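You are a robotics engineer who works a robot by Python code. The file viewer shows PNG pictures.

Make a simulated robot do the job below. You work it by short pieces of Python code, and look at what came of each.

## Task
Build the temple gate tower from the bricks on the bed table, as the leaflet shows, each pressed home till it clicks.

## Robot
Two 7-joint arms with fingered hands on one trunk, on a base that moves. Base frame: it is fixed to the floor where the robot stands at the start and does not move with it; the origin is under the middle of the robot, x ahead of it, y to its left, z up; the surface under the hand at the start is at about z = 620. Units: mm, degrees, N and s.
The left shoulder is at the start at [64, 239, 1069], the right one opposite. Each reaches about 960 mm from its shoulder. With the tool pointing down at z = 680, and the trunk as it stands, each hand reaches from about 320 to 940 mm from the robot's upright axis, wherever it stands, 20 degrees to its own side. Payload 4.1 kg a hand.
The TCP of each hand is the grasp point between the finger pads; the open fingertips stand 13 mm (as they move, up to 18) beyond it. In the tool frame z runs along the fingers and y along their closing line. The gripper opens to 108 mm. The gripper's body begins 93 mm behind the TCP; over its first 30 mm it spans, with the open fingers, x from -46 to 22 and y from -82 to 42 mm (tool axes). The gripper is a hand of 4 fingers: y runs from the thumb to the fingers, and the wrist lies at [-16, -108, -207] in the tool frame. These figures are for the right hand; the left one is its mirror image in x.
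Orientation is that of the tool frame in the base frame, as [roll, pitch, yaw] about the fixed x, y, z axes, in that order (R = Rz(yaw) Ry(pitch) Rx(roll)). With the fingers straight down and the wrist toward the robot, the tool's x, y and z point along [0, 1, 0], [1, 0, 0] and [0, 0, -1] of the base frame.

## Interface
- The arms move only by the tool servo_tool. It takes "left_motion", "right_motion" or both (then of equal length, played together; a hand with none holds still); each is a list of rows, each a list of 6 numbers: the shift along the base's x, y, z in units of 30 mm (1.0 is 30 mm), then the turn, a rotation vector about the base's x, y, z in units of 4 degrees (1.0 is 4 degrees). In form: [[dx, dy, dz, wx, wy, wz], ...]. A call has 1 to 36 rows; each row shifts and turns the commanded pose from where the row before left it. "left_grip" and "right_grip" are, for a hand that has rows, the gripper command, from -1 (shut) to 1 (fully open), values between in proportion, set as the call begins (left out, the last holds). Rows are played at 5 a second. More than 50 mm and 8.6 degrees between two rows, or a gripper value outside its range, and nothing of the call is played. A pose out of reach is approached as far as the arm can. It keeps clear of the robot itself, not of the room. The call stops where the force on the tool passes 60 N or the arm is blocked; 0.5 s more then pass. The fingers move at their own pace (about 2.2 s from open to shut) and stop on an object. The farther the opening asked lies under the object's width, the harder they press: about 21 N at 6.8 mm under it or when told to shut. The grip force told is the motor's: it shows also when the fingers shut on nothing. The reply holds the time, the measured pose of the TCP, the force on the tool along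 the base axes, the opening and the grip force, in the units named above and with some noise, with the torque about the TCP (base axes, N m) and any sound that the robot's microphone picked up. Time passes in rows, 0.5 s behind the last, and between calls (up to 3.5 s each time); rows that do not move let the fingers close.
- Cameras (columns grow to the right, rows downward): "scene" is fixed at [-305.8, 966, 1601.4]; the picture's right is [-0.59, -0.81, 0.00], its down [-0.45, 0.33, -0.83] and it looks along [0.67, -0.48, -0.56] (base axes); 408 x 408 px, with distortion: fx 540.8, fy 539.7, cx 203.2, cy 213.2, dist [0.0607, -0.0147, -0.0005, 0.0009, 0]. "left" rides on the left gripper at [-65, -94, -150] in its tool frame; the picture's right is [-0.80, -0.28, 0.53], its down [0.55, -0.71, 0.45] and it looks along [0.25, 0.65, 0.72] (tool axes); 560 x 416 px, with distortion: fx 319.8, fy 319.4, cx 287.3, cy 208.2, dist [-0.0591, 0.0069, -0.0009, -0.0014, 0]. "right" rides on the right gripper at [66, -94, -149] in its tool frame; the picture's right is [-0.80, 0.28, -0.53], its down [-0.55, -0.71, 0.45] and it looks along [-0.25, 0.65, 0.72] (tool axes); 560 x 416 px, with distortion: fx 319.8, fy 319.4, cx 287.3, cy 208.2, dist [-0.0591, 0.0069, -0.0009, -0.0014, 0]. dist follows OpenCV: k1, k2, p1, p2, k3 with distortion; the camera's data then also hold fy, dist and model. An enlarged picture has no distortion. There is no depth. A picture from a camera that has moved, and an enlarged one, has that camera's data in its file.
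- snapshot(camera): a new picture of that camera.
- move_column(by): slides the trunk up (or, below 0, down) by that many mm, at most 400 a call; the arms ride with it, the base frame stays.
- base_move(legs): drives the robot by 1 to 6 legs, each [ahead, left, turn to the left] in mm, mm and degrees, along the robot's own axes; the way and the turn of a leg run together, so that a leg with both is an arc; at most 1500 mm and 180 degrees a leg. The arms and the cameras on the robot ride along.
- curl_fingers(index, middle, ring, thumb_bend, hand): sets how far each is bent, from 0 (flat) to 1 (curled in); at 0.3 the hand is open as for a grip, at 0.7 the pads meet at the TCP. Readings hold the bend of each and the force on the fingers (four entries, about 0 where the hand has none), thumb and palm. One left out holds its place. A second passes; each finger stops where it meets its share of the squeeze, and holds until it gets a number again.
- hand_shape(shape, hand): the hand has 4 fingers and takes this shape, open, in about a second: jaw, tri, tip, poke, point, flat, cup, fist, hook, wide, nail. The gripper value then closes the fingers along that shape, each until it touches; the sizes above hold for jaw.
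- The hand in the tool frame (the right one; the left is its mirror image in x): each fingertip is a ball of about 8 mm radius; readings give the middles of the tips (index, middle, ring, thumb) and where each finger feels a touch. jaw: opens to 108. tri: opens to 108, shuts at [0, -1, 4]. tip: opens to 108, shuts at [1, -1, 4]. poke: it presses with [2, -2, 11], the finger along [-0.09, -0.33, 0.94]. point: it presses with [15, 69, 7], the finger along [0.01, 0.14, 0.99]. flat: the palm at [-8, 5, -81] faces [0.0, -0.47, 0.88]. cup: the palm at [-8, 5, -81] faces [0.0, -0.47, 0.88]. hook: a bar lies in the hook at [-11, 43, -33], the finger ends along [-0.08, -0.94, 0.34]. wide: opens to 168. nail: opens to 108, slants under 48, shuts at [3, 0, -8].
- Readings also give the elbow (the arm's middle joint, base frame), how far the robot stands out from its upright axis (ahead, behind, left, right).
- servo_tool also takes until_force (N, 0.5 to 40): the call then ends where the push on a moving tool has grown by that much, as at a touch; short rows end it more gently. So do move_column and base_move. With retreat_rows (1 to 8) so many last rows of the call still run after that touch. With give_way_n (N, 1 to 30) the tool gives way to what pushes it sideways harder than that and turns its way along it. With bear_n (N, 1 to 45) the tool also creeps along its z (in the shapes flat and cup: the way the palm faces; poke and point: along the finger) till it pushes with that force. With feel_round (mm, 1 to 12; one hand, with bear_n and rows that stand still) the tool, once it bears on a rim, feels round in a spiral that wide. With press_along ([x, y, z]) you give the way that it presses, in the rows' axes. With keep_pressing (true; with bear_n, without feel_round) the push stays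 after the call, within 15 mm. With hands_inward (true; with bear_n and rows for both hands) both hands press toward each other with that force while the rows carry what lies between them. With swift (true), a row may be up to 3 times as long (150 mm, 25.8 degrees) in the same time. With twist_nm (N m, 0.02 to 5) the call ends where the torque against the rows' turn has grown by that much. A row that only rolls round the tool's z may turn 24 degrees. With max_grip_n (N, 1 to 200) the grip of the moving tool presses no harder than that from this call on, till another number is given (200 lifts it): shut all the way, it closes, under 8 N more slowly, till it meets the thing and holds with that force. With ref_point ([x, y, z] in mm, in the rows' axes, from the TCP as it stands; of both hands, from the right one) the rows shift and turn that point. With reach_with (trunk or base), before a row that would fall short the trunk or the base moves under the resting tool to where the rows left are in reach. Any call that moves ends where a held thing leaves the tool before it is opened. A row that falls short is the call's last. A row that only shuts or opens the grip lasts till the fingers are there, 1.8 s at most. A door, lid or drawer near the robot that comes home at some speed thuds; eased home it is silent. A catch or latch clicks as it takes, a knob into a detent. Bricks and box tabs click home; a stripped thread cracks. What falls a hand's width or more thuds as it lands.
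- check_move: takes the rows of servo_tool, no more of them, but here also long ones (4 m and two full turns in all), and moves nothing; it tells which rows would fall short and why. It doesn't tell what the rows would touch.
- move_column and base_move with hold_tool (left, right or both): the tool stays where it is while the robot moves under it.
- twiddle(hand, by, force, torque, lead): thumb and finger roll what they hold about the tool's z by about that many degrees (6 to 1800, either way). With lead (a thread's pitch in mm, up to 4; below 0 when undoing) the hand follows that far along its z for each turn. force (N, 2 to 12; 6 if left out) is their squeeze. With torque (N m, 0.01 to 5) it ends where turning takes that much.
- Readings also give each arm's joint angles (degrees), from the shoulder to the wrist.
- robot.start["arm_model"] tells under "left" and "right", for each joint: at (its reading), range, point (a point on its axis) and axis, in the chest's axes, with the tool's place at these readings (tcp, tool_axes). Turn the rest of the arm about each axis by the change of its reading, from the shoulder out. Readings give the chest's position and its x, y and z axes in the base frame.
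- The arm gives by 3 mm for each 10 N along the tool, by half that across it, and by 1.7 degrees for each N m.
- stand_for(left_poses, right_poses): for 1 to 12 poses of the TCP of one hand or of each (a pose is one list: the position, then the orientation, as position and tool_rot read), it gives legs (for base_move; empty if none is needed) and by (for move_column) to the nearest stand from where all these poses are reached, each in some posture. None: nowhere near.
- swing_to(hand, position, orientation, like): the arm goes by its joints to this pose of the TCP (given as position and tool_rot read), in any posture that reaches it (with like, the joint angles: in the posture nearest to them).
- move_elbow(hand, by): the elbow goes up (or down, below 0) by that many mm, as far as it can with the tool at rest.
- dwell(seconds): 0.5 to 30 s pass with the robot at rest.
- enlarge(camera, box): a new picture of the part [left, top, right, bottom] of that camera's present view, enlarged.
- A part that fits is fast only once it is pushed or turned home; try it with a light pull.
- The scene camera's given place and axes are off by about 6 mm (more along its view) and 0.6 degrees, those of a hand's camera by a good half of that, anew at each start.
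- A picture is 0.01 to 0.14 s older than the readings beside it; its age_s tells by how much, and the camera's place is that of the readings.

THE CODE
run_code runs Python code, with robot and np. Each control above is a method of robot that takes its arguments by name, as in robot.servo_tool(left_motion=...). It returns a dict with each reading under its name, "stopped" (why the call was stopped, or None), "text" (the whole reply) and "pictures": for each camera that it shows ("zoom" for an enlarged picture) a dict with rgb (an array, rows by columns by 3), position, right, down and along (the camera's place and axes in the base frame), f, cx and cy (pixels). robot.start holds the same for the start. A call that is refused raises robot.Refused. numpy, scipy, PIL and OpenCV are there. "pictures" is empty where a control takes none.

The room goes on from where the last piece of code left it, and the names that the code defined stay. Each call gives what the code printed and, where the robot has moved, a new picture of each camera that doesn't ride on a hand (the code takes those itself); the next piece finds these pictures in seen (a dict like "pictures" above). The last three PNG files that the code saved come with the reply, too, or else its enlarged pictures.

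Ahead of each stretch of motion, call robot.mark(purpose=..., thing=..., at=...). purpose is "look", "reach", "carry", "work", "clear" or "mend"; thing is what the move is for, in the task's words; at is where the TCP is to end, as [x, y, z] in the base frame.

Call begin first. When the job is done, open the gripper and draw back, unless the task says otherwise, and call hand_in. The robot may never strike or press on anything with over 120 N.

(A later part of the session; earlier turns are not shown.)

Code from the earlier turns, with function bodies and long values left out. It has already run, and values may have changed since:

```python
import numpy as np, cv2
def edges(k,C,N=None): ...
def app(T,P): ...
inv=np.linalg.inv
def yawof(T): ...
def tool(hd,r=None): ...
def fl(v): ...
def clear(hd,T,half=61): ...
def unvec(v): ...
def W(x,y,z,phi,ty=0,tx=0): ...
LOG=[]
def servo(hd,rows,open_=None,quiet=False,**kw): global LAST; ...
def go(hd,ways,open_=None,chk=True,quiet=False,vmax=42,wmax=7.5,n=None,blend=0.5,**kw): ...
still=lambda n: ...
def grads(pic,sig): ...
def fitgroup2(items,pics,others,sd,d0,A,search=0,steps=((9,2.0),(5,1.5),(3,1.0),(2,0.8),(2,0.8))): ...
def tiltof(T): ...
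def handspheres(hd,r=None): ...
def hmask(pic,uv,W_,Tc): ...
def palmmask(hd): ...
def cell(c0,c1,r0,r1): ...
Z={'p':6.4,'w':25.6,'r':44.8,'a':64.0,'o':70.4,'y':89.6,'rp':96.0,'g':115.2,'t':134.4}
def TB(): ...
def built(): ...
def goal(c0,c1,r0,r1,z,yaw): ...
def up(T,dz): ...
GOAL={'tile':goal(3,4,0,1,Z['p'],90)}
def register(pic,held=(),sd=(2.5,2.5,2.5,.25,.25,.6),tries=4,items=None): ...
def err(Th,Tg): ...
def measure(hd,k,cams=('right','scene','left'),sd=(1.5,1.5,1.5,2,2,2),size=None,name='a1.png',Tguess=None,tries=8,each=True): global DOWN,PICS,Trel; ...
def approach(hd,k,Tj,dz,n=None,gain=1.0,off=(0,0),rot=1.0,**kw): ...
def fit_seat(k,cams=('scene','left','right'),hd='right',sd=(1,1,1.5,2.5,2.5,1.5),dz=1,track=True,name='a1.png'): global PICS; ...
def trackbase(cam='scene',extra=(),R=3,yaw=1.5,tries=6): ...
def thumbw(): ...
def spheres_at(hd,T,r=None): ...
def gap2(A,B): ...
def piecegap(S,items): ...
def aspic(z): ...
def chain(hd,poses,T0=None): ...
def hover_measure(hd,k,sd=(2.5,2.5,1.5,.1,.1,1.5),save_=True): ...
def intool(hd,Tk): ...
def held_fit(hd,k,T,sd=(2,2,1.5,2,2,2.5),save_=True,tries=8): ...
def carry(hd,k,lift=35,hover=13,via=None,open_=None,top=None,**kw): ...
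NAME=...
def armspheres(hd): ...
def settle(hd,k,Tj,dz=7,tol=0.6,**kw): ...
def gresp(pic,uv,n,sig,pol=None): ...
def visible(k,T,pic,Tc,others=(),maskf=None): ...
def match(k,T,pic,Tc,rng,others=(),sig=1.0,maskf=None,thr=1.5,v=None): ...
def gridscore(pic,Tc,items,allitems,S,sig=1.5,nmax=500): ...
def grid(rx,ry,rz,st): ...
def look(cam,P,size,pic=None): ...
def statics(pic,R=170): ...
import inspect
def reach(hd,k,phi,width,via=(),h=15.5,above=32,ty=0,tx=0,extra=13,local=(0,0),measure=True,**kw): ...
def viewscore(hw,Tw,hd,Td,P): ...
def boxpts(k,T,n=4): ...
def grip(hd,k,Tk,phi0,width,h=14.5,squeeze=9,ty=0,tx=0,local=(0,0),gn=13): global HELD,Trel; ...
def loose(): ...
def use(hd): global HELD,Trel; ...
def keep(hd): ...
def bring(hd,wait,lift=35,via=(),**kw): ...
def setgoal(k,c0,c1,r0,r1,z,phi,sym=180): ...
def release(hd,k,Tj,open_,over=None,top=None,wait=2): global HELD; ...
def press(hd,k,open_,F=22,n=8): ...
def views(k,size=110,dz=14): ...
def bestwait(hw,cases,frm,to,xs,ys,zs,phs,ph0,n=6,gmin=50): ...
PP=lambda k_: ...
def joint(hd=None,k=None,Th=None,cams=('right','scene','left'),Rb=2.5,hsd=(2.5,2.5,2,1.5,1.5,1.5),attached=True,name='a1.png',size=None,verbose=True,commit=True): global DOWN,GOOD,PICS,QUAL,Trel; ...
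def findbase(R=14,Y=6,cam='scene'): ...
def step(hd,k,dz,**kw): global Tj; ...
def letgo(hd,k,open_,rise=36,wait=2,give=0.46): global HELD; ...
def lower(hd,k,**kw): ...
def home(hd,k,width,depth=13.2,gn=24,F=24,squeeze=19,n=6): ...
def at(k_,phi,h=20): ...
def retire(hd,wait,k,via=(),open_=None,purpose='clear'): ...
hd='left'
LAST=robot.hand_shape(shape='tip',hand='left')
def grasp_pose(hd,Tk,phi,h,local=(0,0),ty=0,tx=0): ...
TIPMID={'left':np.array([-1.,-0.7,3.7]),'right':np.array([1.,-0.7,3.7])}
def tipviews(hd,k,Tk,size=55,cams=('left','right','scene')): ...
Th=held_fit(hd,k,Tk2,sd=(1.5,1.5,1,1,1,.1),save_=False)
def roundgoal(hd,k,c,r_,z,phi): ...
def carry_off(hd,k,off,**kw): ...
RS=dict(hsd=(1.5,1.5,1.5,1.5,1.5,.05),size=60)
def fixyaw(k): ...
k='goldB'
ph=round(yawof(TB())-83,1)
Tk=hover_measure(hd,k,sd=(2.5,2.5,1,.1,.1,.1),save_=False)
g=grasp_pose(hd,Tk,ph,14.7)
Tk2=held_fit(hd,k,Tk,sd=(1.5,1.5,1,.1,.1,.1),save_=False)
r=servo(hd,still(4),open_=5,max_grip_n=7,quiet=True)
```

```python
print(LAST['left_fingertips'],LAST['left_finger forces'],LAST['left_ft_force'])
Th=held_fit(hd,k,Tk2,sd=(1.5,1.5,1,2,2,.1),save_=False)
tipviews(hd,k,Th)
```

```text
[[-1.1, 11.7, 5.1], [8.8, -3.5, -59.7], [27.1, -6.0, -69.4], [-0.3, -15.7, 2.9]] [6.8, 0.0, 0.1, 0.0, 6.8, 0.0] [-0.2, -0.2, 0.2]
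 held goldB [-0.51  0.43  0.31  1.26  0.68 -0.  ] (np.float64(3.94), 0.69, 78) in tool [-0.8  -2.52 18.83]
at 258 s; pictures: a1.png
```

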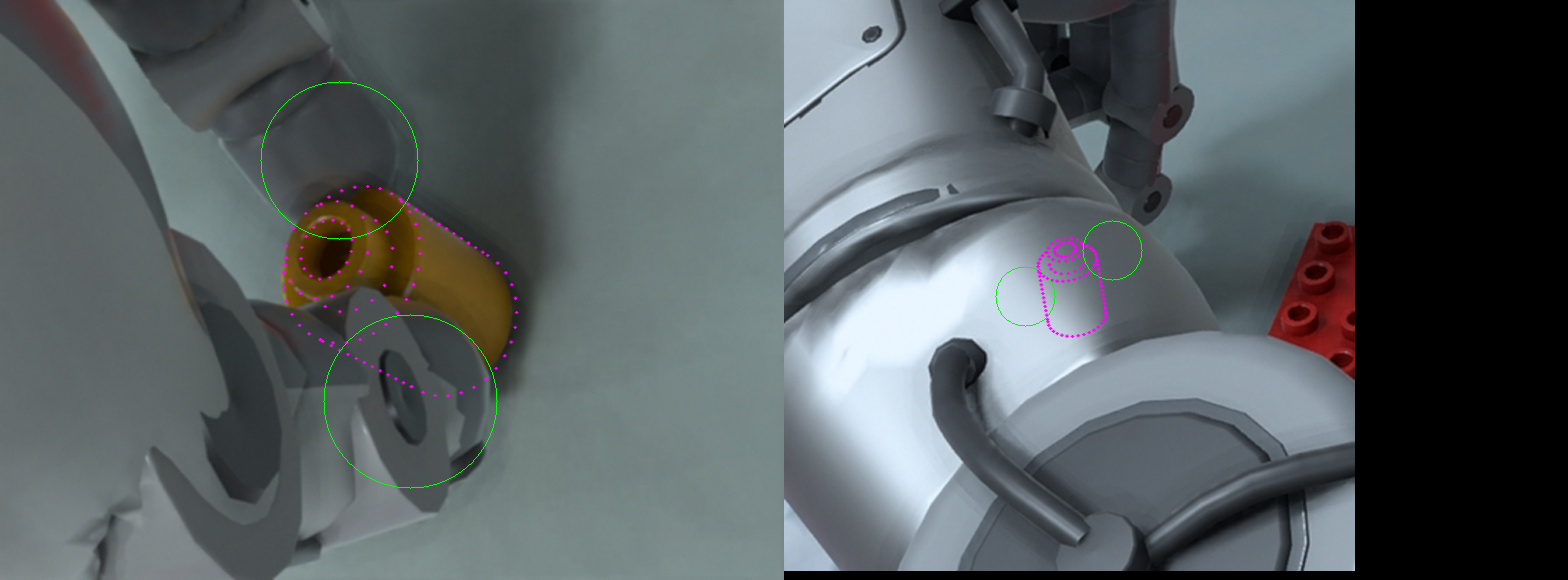

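```python
Trel=inv(tool(hd))@Th;HELD=k;keep(hd)
roundgoal(hd,k,0,1,Z['r'],yawof(TB())-83)
r=carry_off(hd,k,(5.5,0),lift=48,hover=13,top=10,quiet=True)
Tj=joint(hd,k,**RS)
if GOOD: keep(hd)
```

```text
gaps: other hand 150 fingers (np.float64(5.8), 'archA') piece (np.float64(4.8), 'archA') stand 212
 in hand [ 0.26 -1.61 -2.67  0.32  0.45 -0.  ] 0.78
 base [-0.19  0.1  -0.19] cams {'right': [-0.8, -0.5, 0.5], 'scene': [0.0, 0.1, 0.0], 'left': [-0.0, 0.6, -0.7]} 
 q {'r.built': (0.82, 2805), 'r.held': (0.71, 154), 's.built': (0.91, 1559), 's.held': (0.75, 81), 'l.built': (0.76, 2655), 'l.held': (0.78, 144)}
ERR goldB [ 5.94 -1.23 11.07  0.45  0.22  0.12] sd [0.19 0.16 0.04 0.13 0.13 1.5 ]
at 260 s; pictures: scene, a1.png
```

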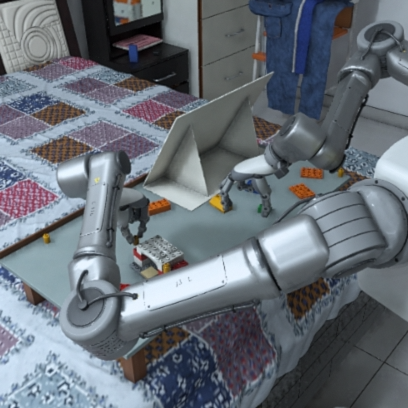

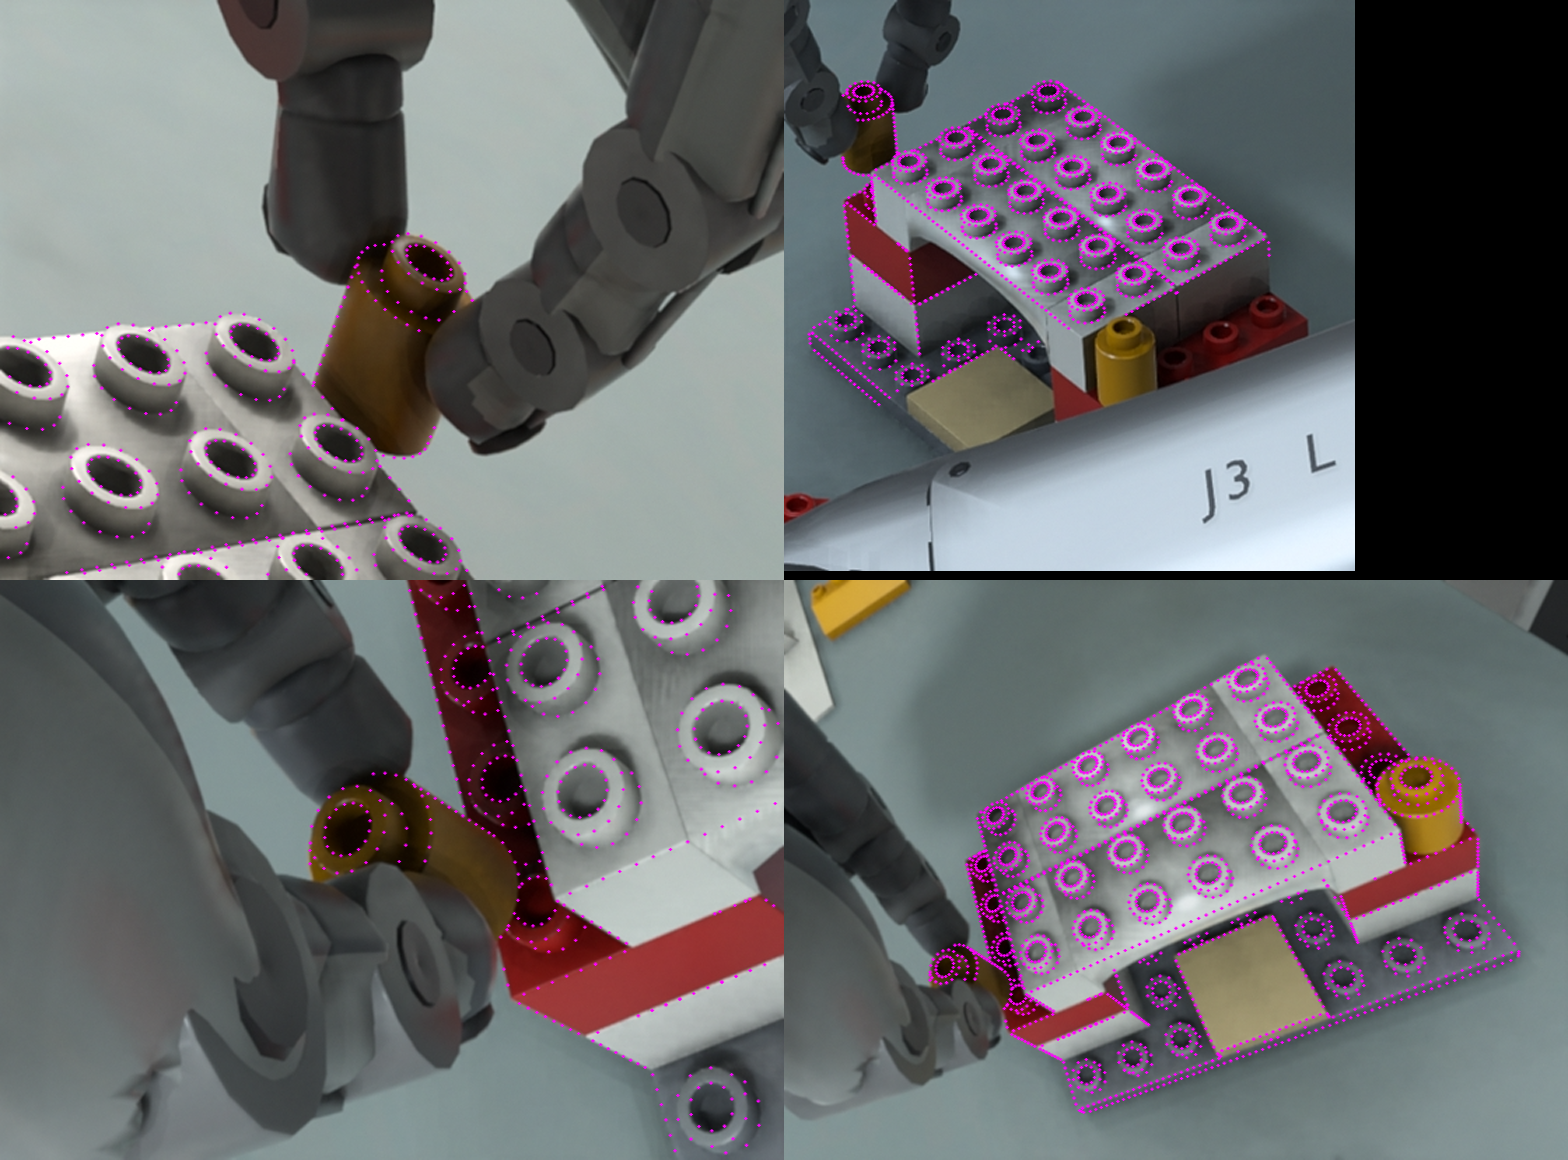

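```python
fixyaw(k);e=step(hd,k,6.8,vmax=3,off=(0.4,0),size=60,name=None);fixyaw(k)
ok=lower(hd,k,size=60);print(LAST['left_touch'],LAST['left_finger forces'])
if ok:
    dz=err(Tj,TB()@GOAL[k])[2];F0=LAST['left_ft_force'][2]
    c,Tk=home(hd,k,15,depth=dz+0.46*(13.5-F0),gn=12,F=14,squeeze=13,n=5)
```

```text
pos [606.7, 509.6, 838.3] F [-0.6, 0.0, 0.2] grip 7.4 None 
 in hand [ 1.16  2.61  0.47 -0.02  0.36 -0.  ] 0.73
 base [ 0.03 -0.05  0.1 ] cams {'right': [-0.4, -0.2, 0.2], 'scene': [0.0, 0.1, 0.0], 'left': [0.1, -0.8, -0.5]} 
 q {'r.built': (0.85, 2911), 'r.held': (0.74, 132), 's.built': (0.92, 1637), 's.held': (0.78, 68), 'l.built': (0.78, 2600), 'l.held': (0.72, 116)}
ERR goldB [ 1.26  0.14  6.97 -0.52  0.63 -0.24] sd [0.19 0.17 0.04 0.18 0.18 1.5 ]
pos [606.8, 510.2, 835.5] F [0.2, 0.0, 1.5] grip 7.0 stopped in row 6 (left hand): the force on the tool changed by as much as was asked; the commanded pose now lies on the row's line, as far along as the tool got 
 in hand [-2.59 -1.24  3.15 -0.65  1.09  0.01] 0.67
 base [-0.05  0.01 -0.01] cams {'right': [-0.6, -0.4, 0.3], 'scene': [0.0, 0.0, 0.0], 'left': [-0.6, 1.4, -0.4]} 
 q {'r.built': (0.84, 2886), 'r.held': (0.71, 128), 's.built': (0.91, 1629), 's.held': (0.79, 70), 'l.built': (0.79, 2470), 'l.held': (0.75, 120)}
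ERR goldB [0.33 0.44 4.28 0.21 0.45 0.09] sd [0.2  0.17 0.04 0.22 0.22 1.5 ]
in the lead-in: False
[[-1.2, 7.4, 5.2], None, None, [-0.5, -8.2, 2.8]] [7.0, 0.1, 0.0, 0.0, 7.0, 0.0]
at 263 s; pictures: scene, a1.png
```

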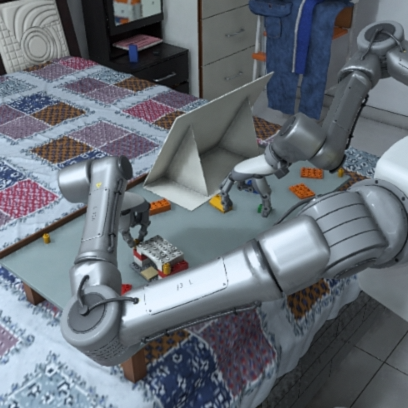

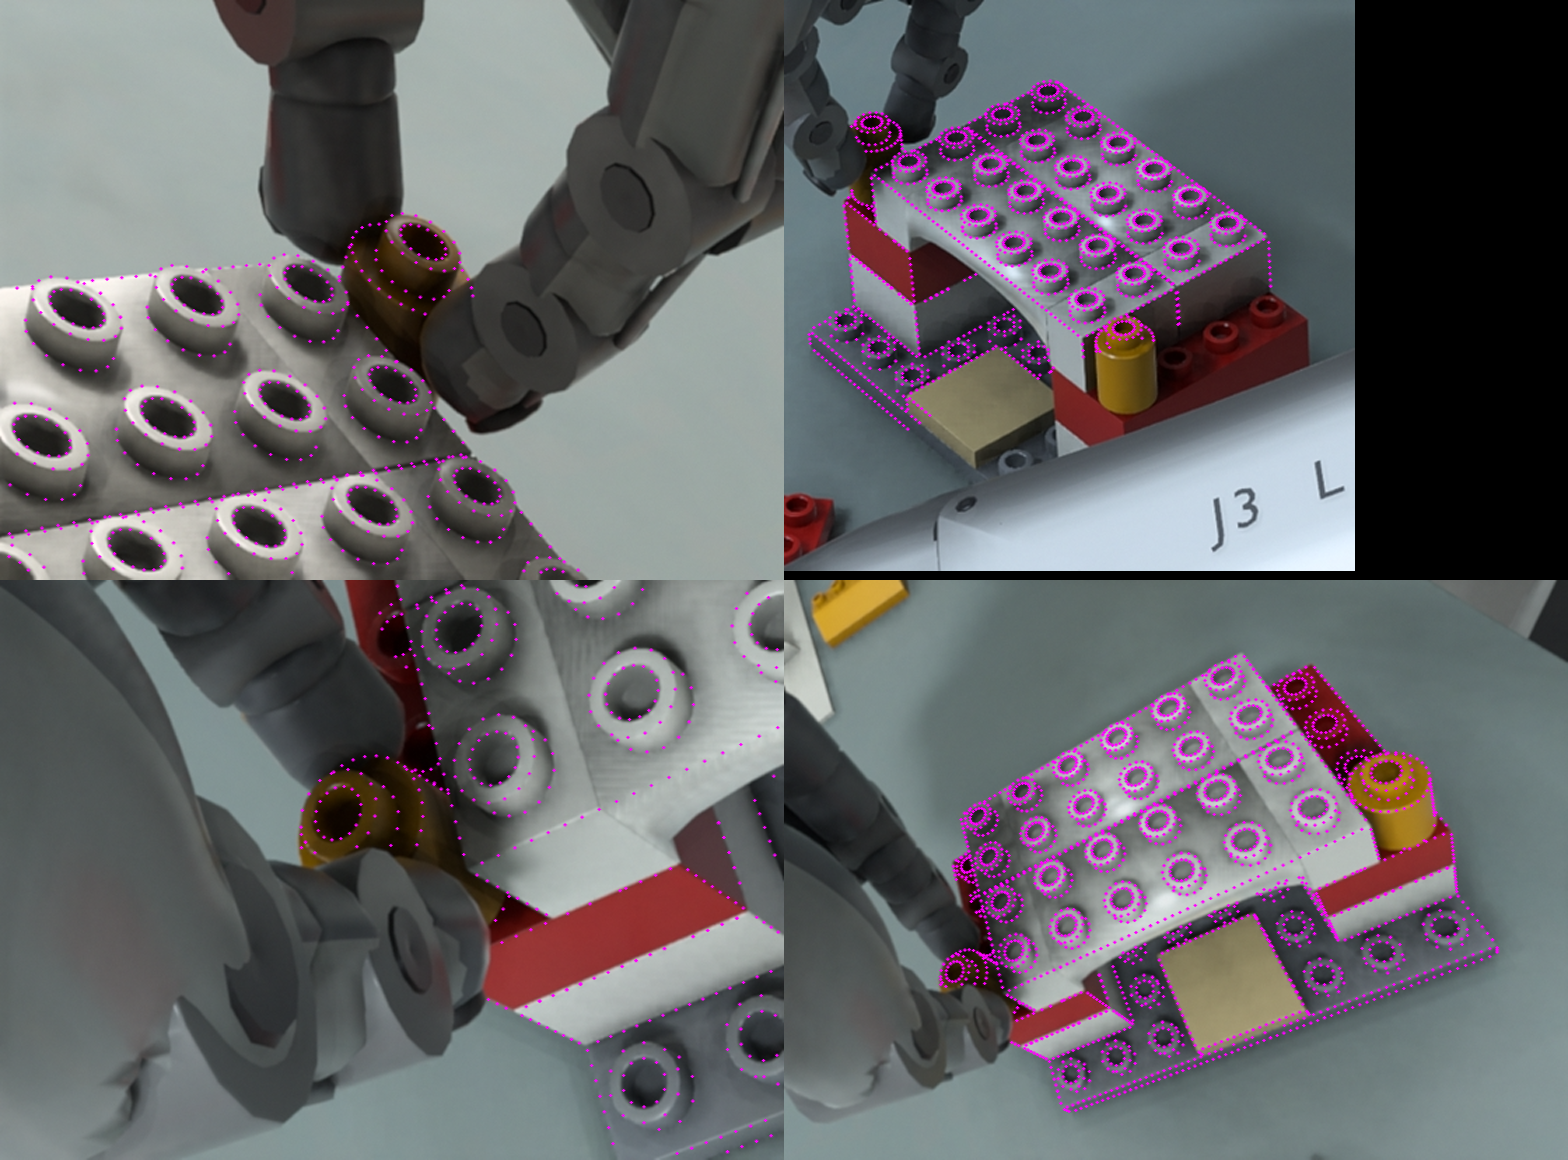

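```python
fixyaw(k);e=step(hd,k,2.0,vmax=1.2,rot=0,off=(-0.35,-0.25),until_force=5,size=60)
```

```text
pos [606.9, 510.6, 835.4] F [-0.4, 0.2, 3.6] grip 7.2 None 
 in hand [-1.65  1.35  0.35 -1.84  0.89  0.02] 0.61
 base [ 0.   -0.    0.01] cams {'right': [-0.5, -0.2, 0.1], 'scene': [0.0, 0.0, 0.0], 'left': [0.6, -0.5, -0.4]} 
 q {'r.built': (0.85, 2789), 'r.held': (0.68, 126), 's.built': (0.91, 1640), 's.held': (0.72, 72), 'l.built': (0.78, 2520), 'l.held': (0.67, 132)}
ERR goldB [ 0.34  0.23  4.17 -0.6   0.63 -0.09] sd [0.2  0.18 0.04 0.22 0.22 1.5 ]
at 264 s; pictures: scene, a1.png
```

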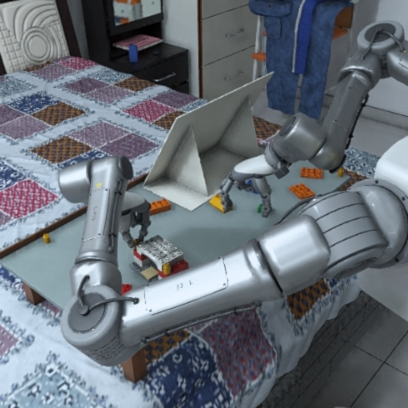

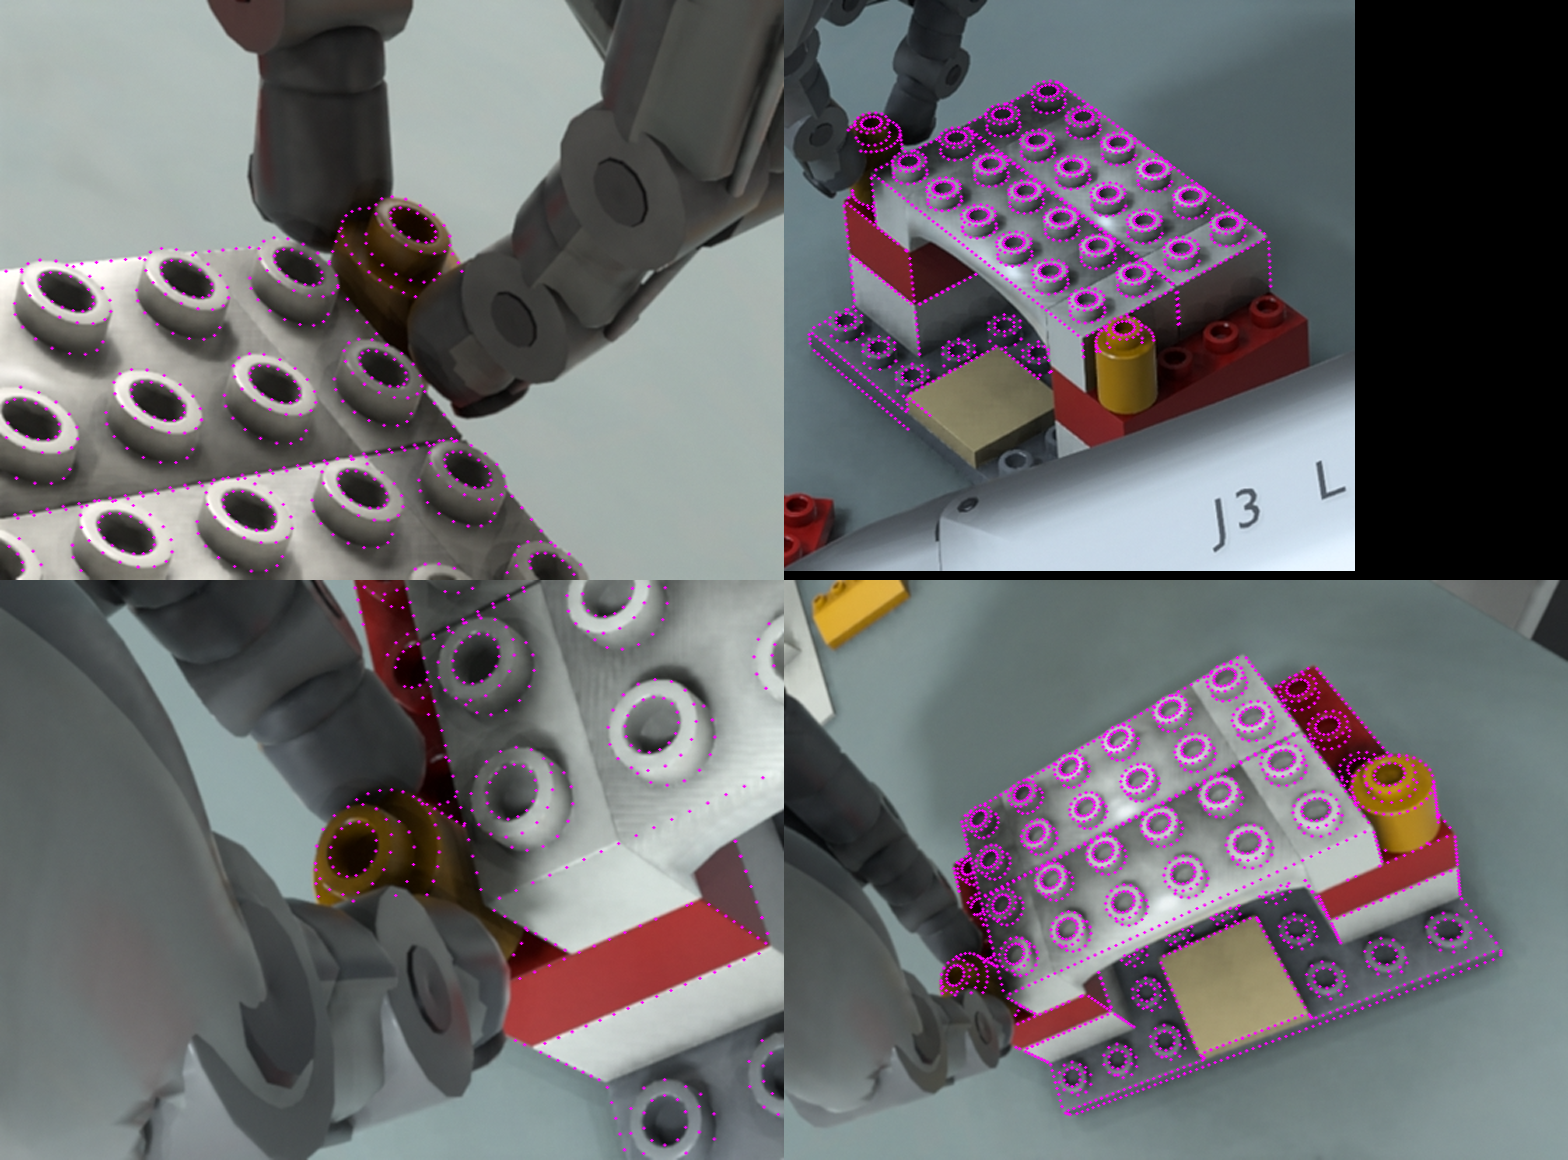

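```python
robot.mark(purpose='mend',thing=NAME[k],at=fl(tool(hd)[:3,3]-[0,0,3]))
d=TB()[:3,:3]@np.array([-0.8,-0.5,0])
r=servo(hd,[[0,0,2.8/30,0,0,0],fl(np.r_[d/30,0,0,0])],quiet=True);print(r['left_position'],r['left_ft_force'])
Tj=joint(hd,k,Rb=1.5,**RS)
if GOOD: keep(hd)
top=lambda:(TB()[:3,:3].T@(app(Tj,[0,0,19.2])-app(TB()@GOAL[k],[0,0,19.2]))).round(2)
print('top',top())
```

```text
[606.0, 510.1, 836.0] [0.4, 0.2, -0.4]
 in hand [-0.52 -1.62  0.11 -0.33 -0.28  0.  ] 0.56
 base [-0.23 -0.16  0.06] cams {'right': [-0.6, -0.4, 0.3], 'scene': [0.0, 0.0, 0.0], 'left': [0.2, 1.2, -0.3]} 
 q {'r.built': (0.84, 2870), 'r.held': (0.71, 120), 's.built': (0.9, 1654), 's.held': (0.74, 72), 'l.built': (0.78, 2535), 'l.held': (0.63, 126)}
ERR goldB [-0.81 -0.37  4.06 -0.64  0.61 -0.09] sd [0.2  0.18 0.03 0.24 0.24 1.5 ]
top [-0.61 -0.16  4.06]
at 265 s; pictures: scene, a1.png
```

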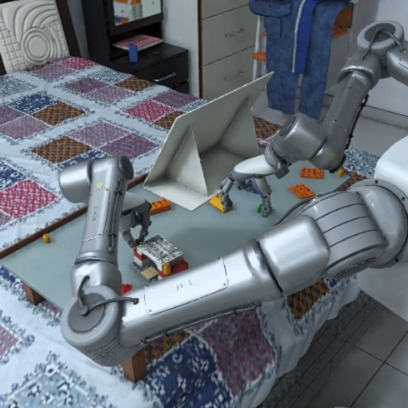

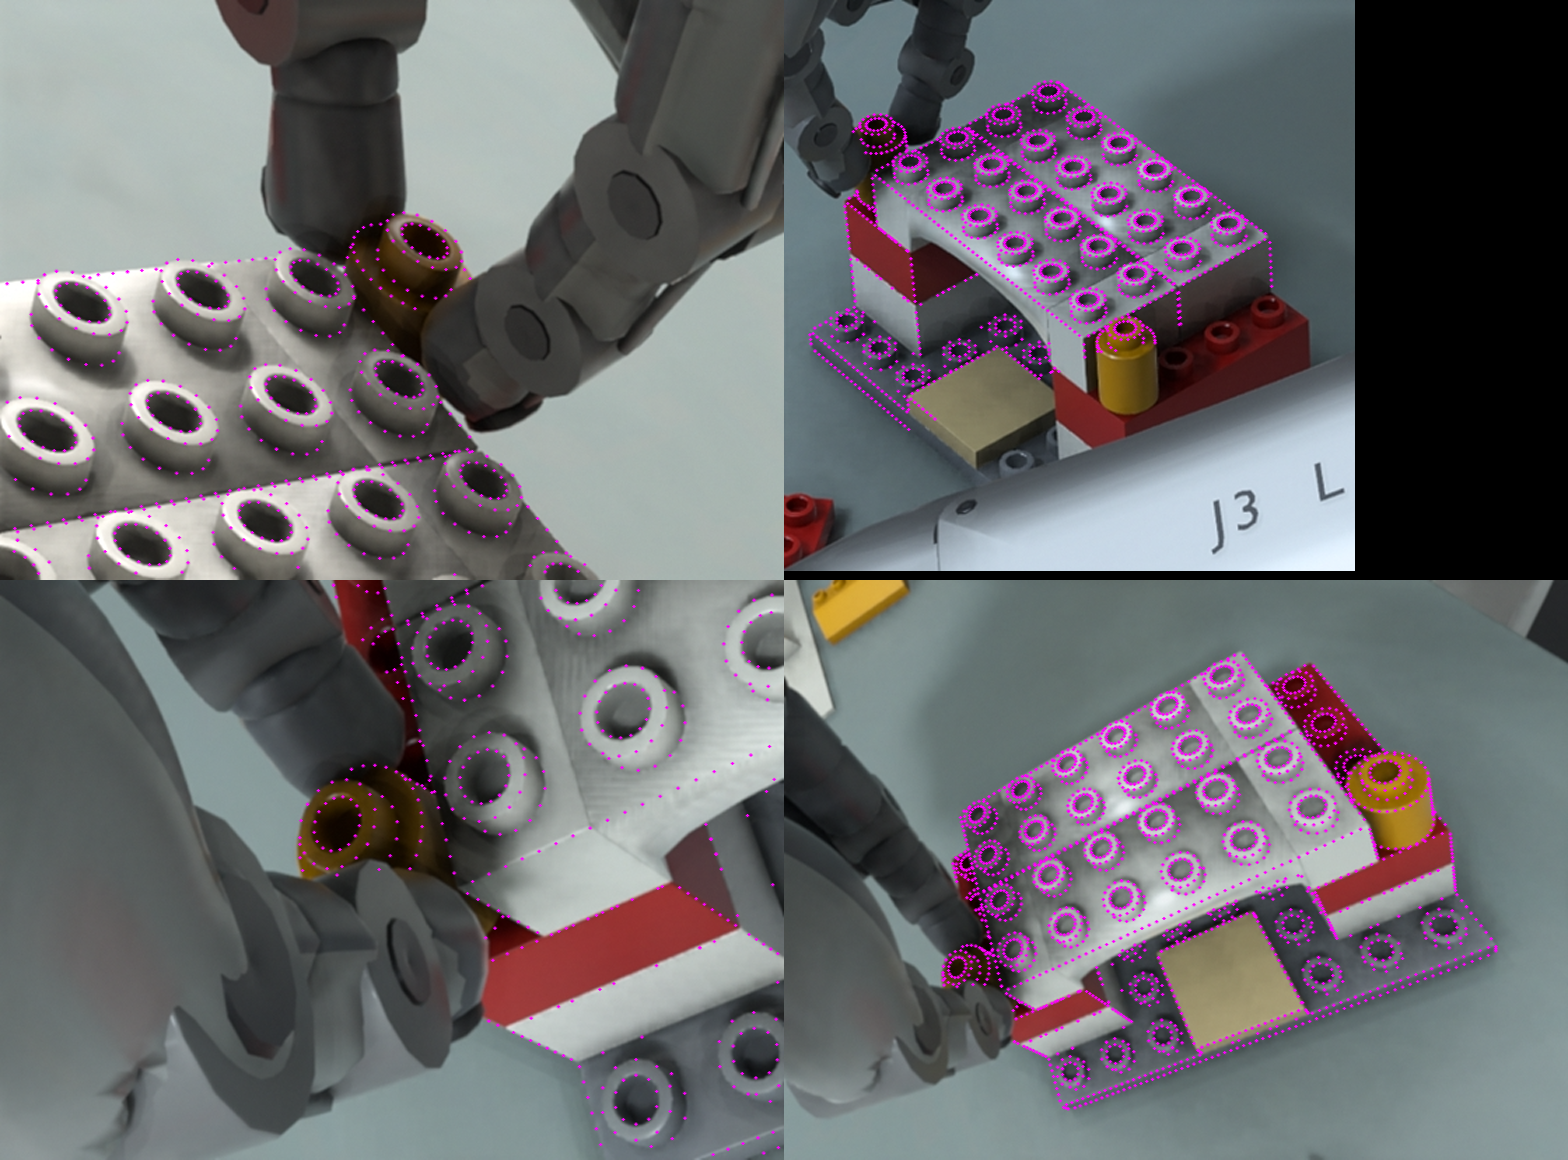

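```python
robot.mark(purpose='work',thing=NAME[k],at=fl(tool(hd)[:3,3]-[0,0,4]))
r=servo(hd,[[0,0,-1.0/30,0,0,0]]*4,quiet=True,until_force=6);print(r['left_position'],r['left_ft_force'],r['stopped'],'click' in r['text'])
Tj=joint(hd,k,Rb=1.5,name=None,**RS)
if GOOD: keep(hd)
print('top',top());e=err(Tj,TB()@GOAL[k])
if e[2]<3.4:
    F0=LAST['left_ft_force'][2];c,Tk=home(hd,k,15,depth=e[2]+0.46*(13.5-F0),gn=12,F=14,squeeze=13,n=5)
else: views(k,60,10)
```

```text
[606.1, 509.6, 832.3] [-0.4, 0.0, 4.6] None False
 in hand [ 1.92  2.68  2.84  0.62 -1.94 -0.  ] 0.61
 base [ 0.02 -0.03 -0.15] cams {'right': [-0.4, -0.1, 0.1], 'scene': [0.0, 0.0, 0.0], 'left': [-1.2, -0.5, -0.3]} 
 q {'r.built': (0.86, 2922), 'r.held': (0.69, 128), 's.built': (0.91, 1674), 's.held': (0.77, 69), 'l.built': (0.78, 2543), 'l.held': (0.58, 124)}
ERR goldB [-0.46  0.22  2.66 -0.07  0.04  0.01] sd [0.21 0.19 0.04 0.27 0.24 1.5 ]
top [-0.44  0.24  2.66]
press [606.1, 509.8, 829.8] F [0.7, 1.1, 9.3] grip 11.9 gap 10.6 None no click
 base [-0.    0.02 -0.05] cams {'right': [-0.5, -0.3, 0.2], 'scene': [0.0, 0.0, 0.0], 'left': [-0.2, 0.7, -0.3]} 
 q {'r.built': (0.84, 2931), 'r.held': (0.75, 118), 's.built': (0.91, 1702), 's.held': (0.74, 62), 'l.built': (0.78, 2395), 'l.held': (0.65, 110)}
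ERR goldB [-0.14  0.42  0.1   2.53  0.09 -0.04] sd [0.2  0.19 0.03 0.28 0.23 1.5 ]
at 268 s; pictures: scene, a1.png
```

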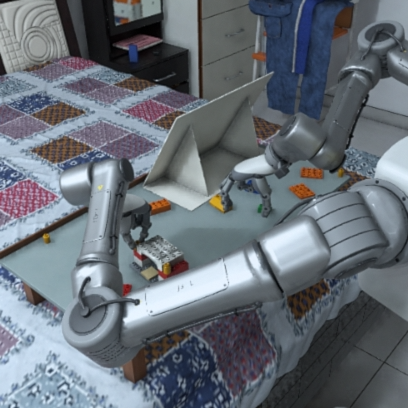

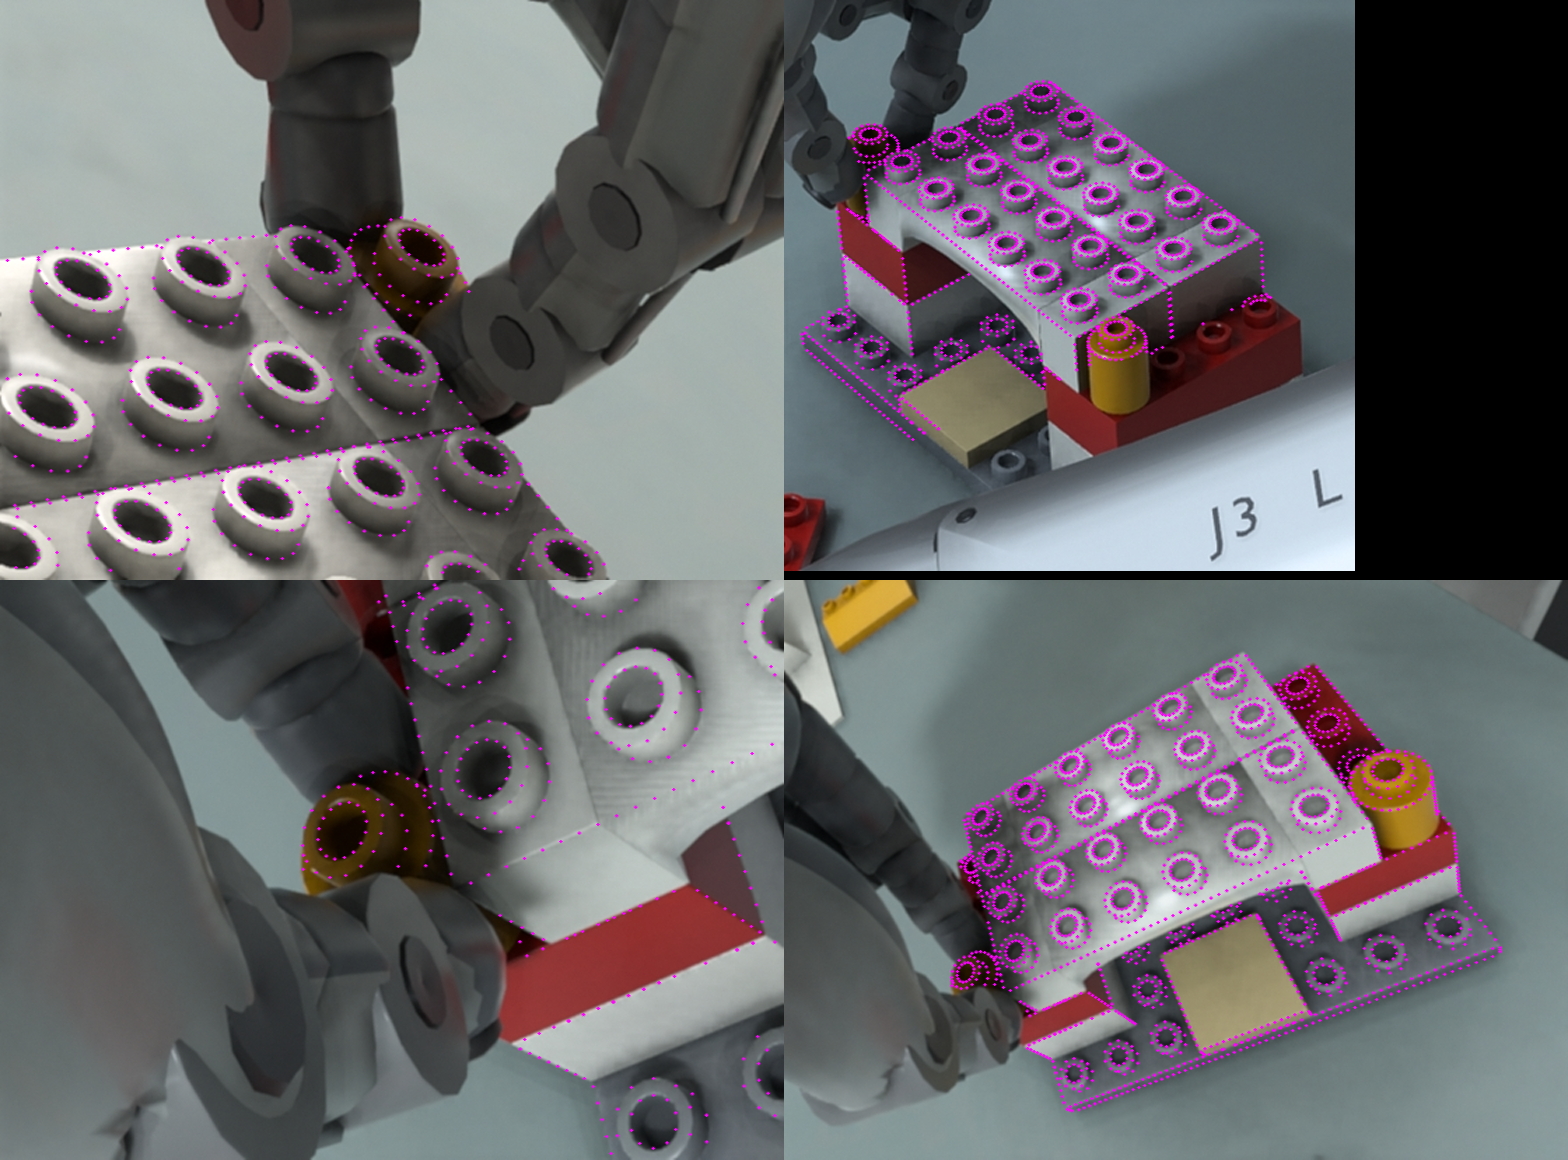

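```python
r=servo(hd,[[0,0,-1.1/30,0,0,0]]*3,until_force=8)
Tk=joint(hd,k,Th=Tk,attached=False,size=60,name=None)
views(k,60,10)
```

```text
t 268.7 stopped: None | pos [606.5, 510.2, 828.0] rot [178.6, -1.3, 12.4] F [1.5, 2.3, 16.6] M [-0.02, 0.03, -0.01] gap 11.0 grip 12.0
   tips [[-2.7, 10.8, 4.5], [8.9, -2.9, -63.4], [27.0, -4.5, -71.2], [-0.1, -14.4, 3.8]] ff [12.9, 0.1, 0.1, 0.0, 14.6, 0.1] q [32.3, 57.8, -22.1, 106.3, 92.1, -77.0, -40.4] elbow [276.6, 745.6, 974.4]
   >> left_touch: [[-0.8, 6.2, 4.3], -, -, [-0.5, -9.0, 2.8]]
   >> left joints allow a turn about the tool's z of: [150.0, -120.0]
   >> heard: click
 base [-0.05  0.02  0.03] cams {'right': [-0.9, -1.0, 0.7], 'scene': [0.0, 0.0, 0.0], 'left': [0.1, 0.5, -0.6]} 
 q {'r.built': (0.85, 2983), 'r.held': (0.69, 120), 's.built': (0.92, 1767), 's.held': (0.66, 62), 'l.built': (0.79, 2495), 'l.held': (0.58, 118)}
ERR goldB [-0.12  0.76 -0.17  1.71  0.79 -0.06] sd [0.2  0.19 0.04 0.29 0.25 1.5 ]
at 269 s; pictures: scene, a1.png
```

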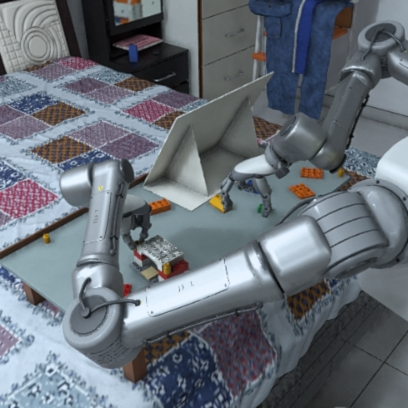

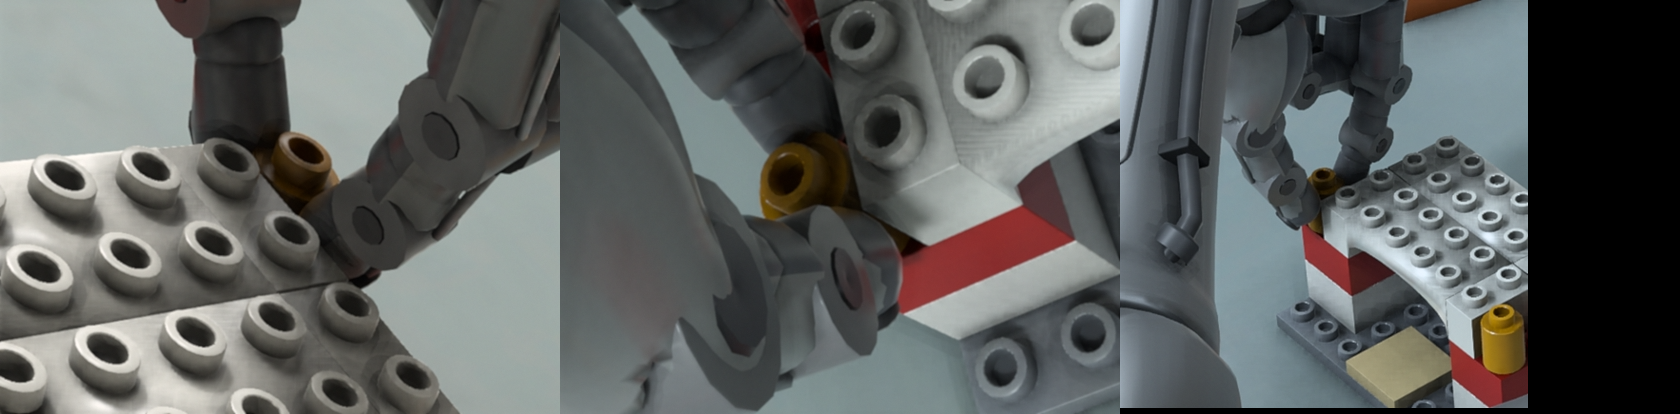

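```python
letgo(hd,k,30,rise=38,wait=2)
joint(name='a1.png')
for ty in (-10,10):
    T=unvec(W(824,432,780,-88.5,ty));print(ty,app(T,[16,-108,-207]).round(),T[:3,0].round(2))
for ty in (8,10,12,14):
    s=1 if app(unvec(W(824,432,780,-88.5,10)),[16,-108,-207])[0]<824 else -1
    print(s*ty,chain('left',[W(720,470,860,-84,s*ty/2),W(818,432,814,-88.5,s*ty),W(820,432,780,-88.5,s*ty)]),round(clear('left',unvec(W(820,432,780,-88.5,s*ty)),47)))
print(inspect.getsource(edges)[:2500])
```

```text
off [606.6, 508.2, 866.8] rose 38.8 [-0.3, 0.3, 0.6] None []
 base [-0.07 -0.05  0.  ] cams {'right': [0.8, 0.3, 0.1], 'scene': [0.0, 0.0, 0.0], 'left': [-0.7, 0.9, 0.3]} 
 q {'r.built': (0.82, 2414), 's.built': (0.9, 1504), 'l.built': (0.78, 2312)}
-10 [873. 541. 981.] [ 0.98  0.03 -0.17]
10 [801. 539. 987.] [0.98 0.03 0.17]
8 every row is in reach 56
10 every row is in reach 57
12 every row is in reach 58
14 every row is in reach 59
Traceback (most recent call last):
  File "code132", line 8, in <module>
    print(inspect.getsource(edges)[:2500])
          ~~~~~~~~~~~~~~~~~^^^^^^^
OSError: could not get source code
at 270 s; pictures: scene, a1.png
```

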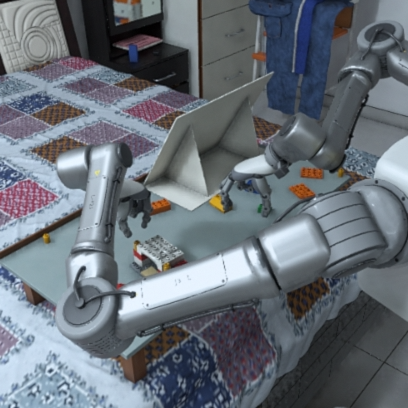

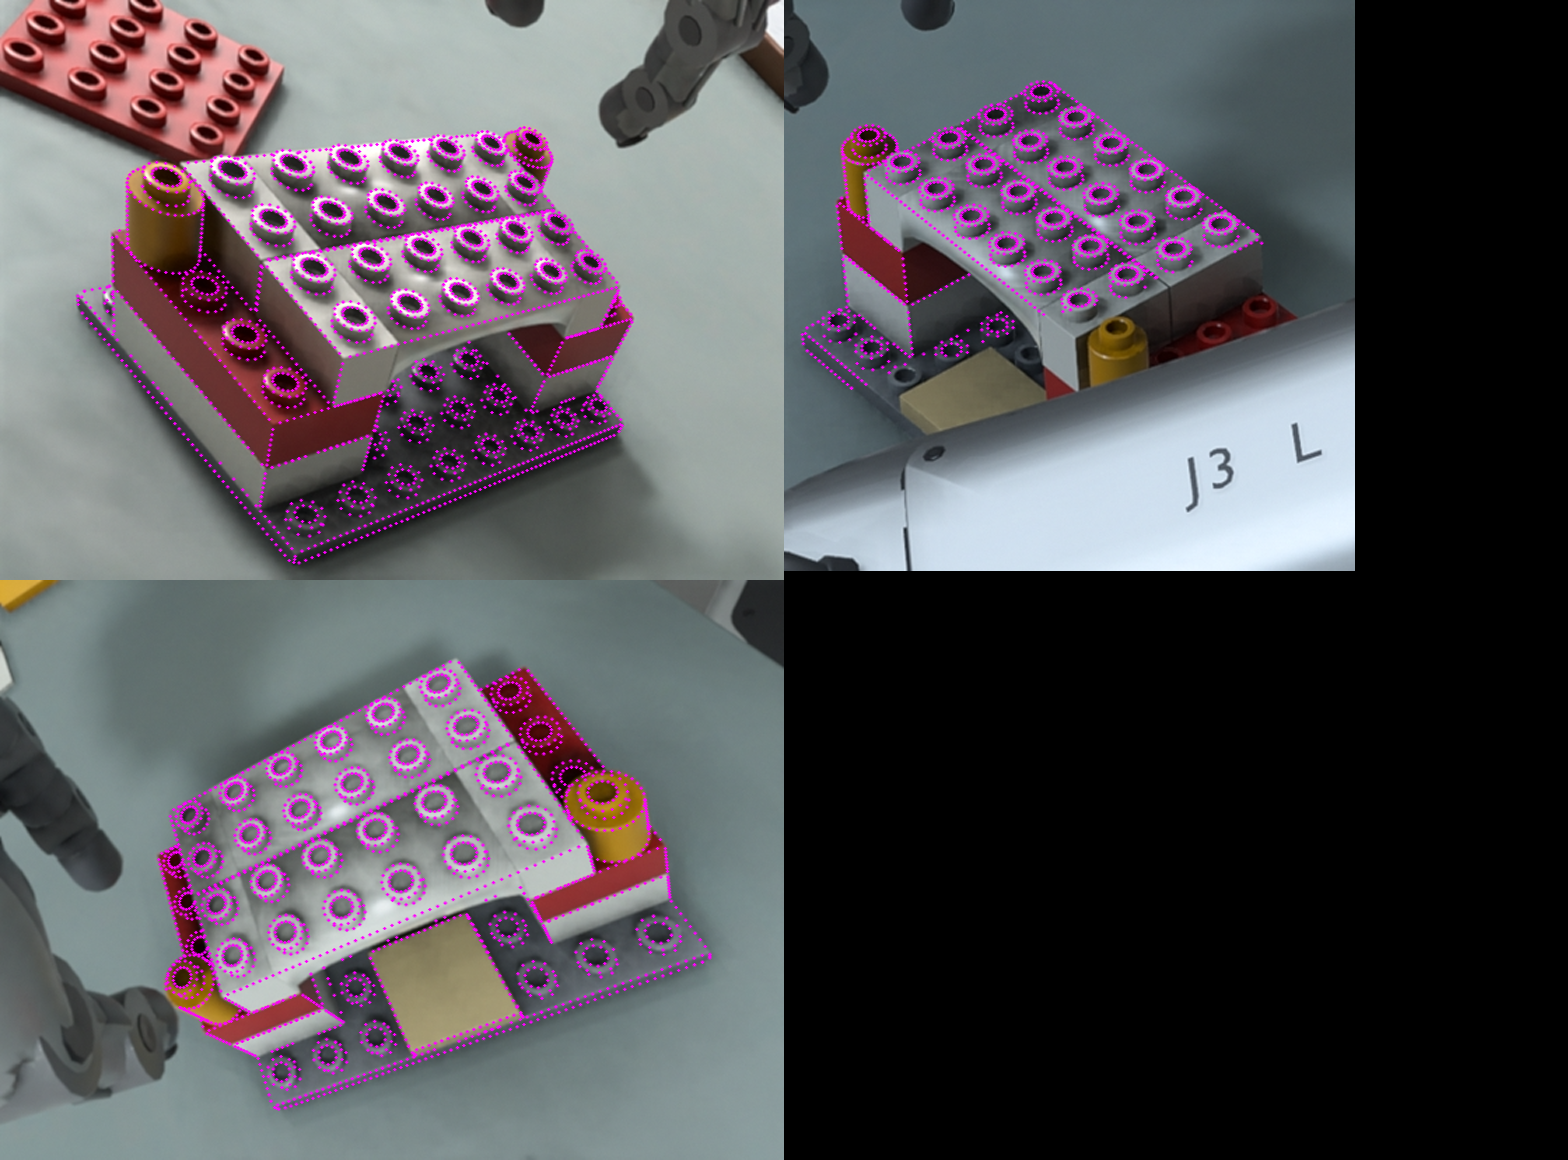

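```python
k='yelL';robot.mark(purpose='reach',thing=NAME[k],at=[821,432,780])
LAST=robot.hand_shape(shape='tri',hand='left')
Tk=reach(hd,k,-88.5,64,via=[W(700,480,868,-82,4)],h=11,above=34,ty=9,local=(-2.5,0),quiet=True)
print(LAST['left_position'],LAST['left_fingertips'],LAST['left_joint angles'])
g=grasp_pose(hd,Tk,-88.5,11,(-2.5,0),9,0);print(piecegap(spheres_at(hd,unvec(g)),[a for a in loose()+built() if a[0]!=k]),piecegap(spheres_at(hd,unvec(g)),[(k,Tk)]))
```

```text
gaps: other hand 123 fingers (np.float64(18.9), 'orange') rows 9
  yelL seen [-0.1  -1.44 -0.63 -0.03  0.06  0.11] (np.float64(4.05), 0.86, 363)
 in tool [-3.95  2.65 47.94]
[820.5, 433.3, 812.5] [[-8.9, 46.0, 3.8], [8.7, 46.1, 4.7], [26.8, -7.0, -60.3], [5.5, -46.9, 3.1]] [65.1, 31.1, -33.3, 46.1, 86.5, -79.5, -76.2]
(np.float64(9.0), 'orange') (np.float64(6.0), 'yelL')
at 274 s; pictures: scene, a1.png
```

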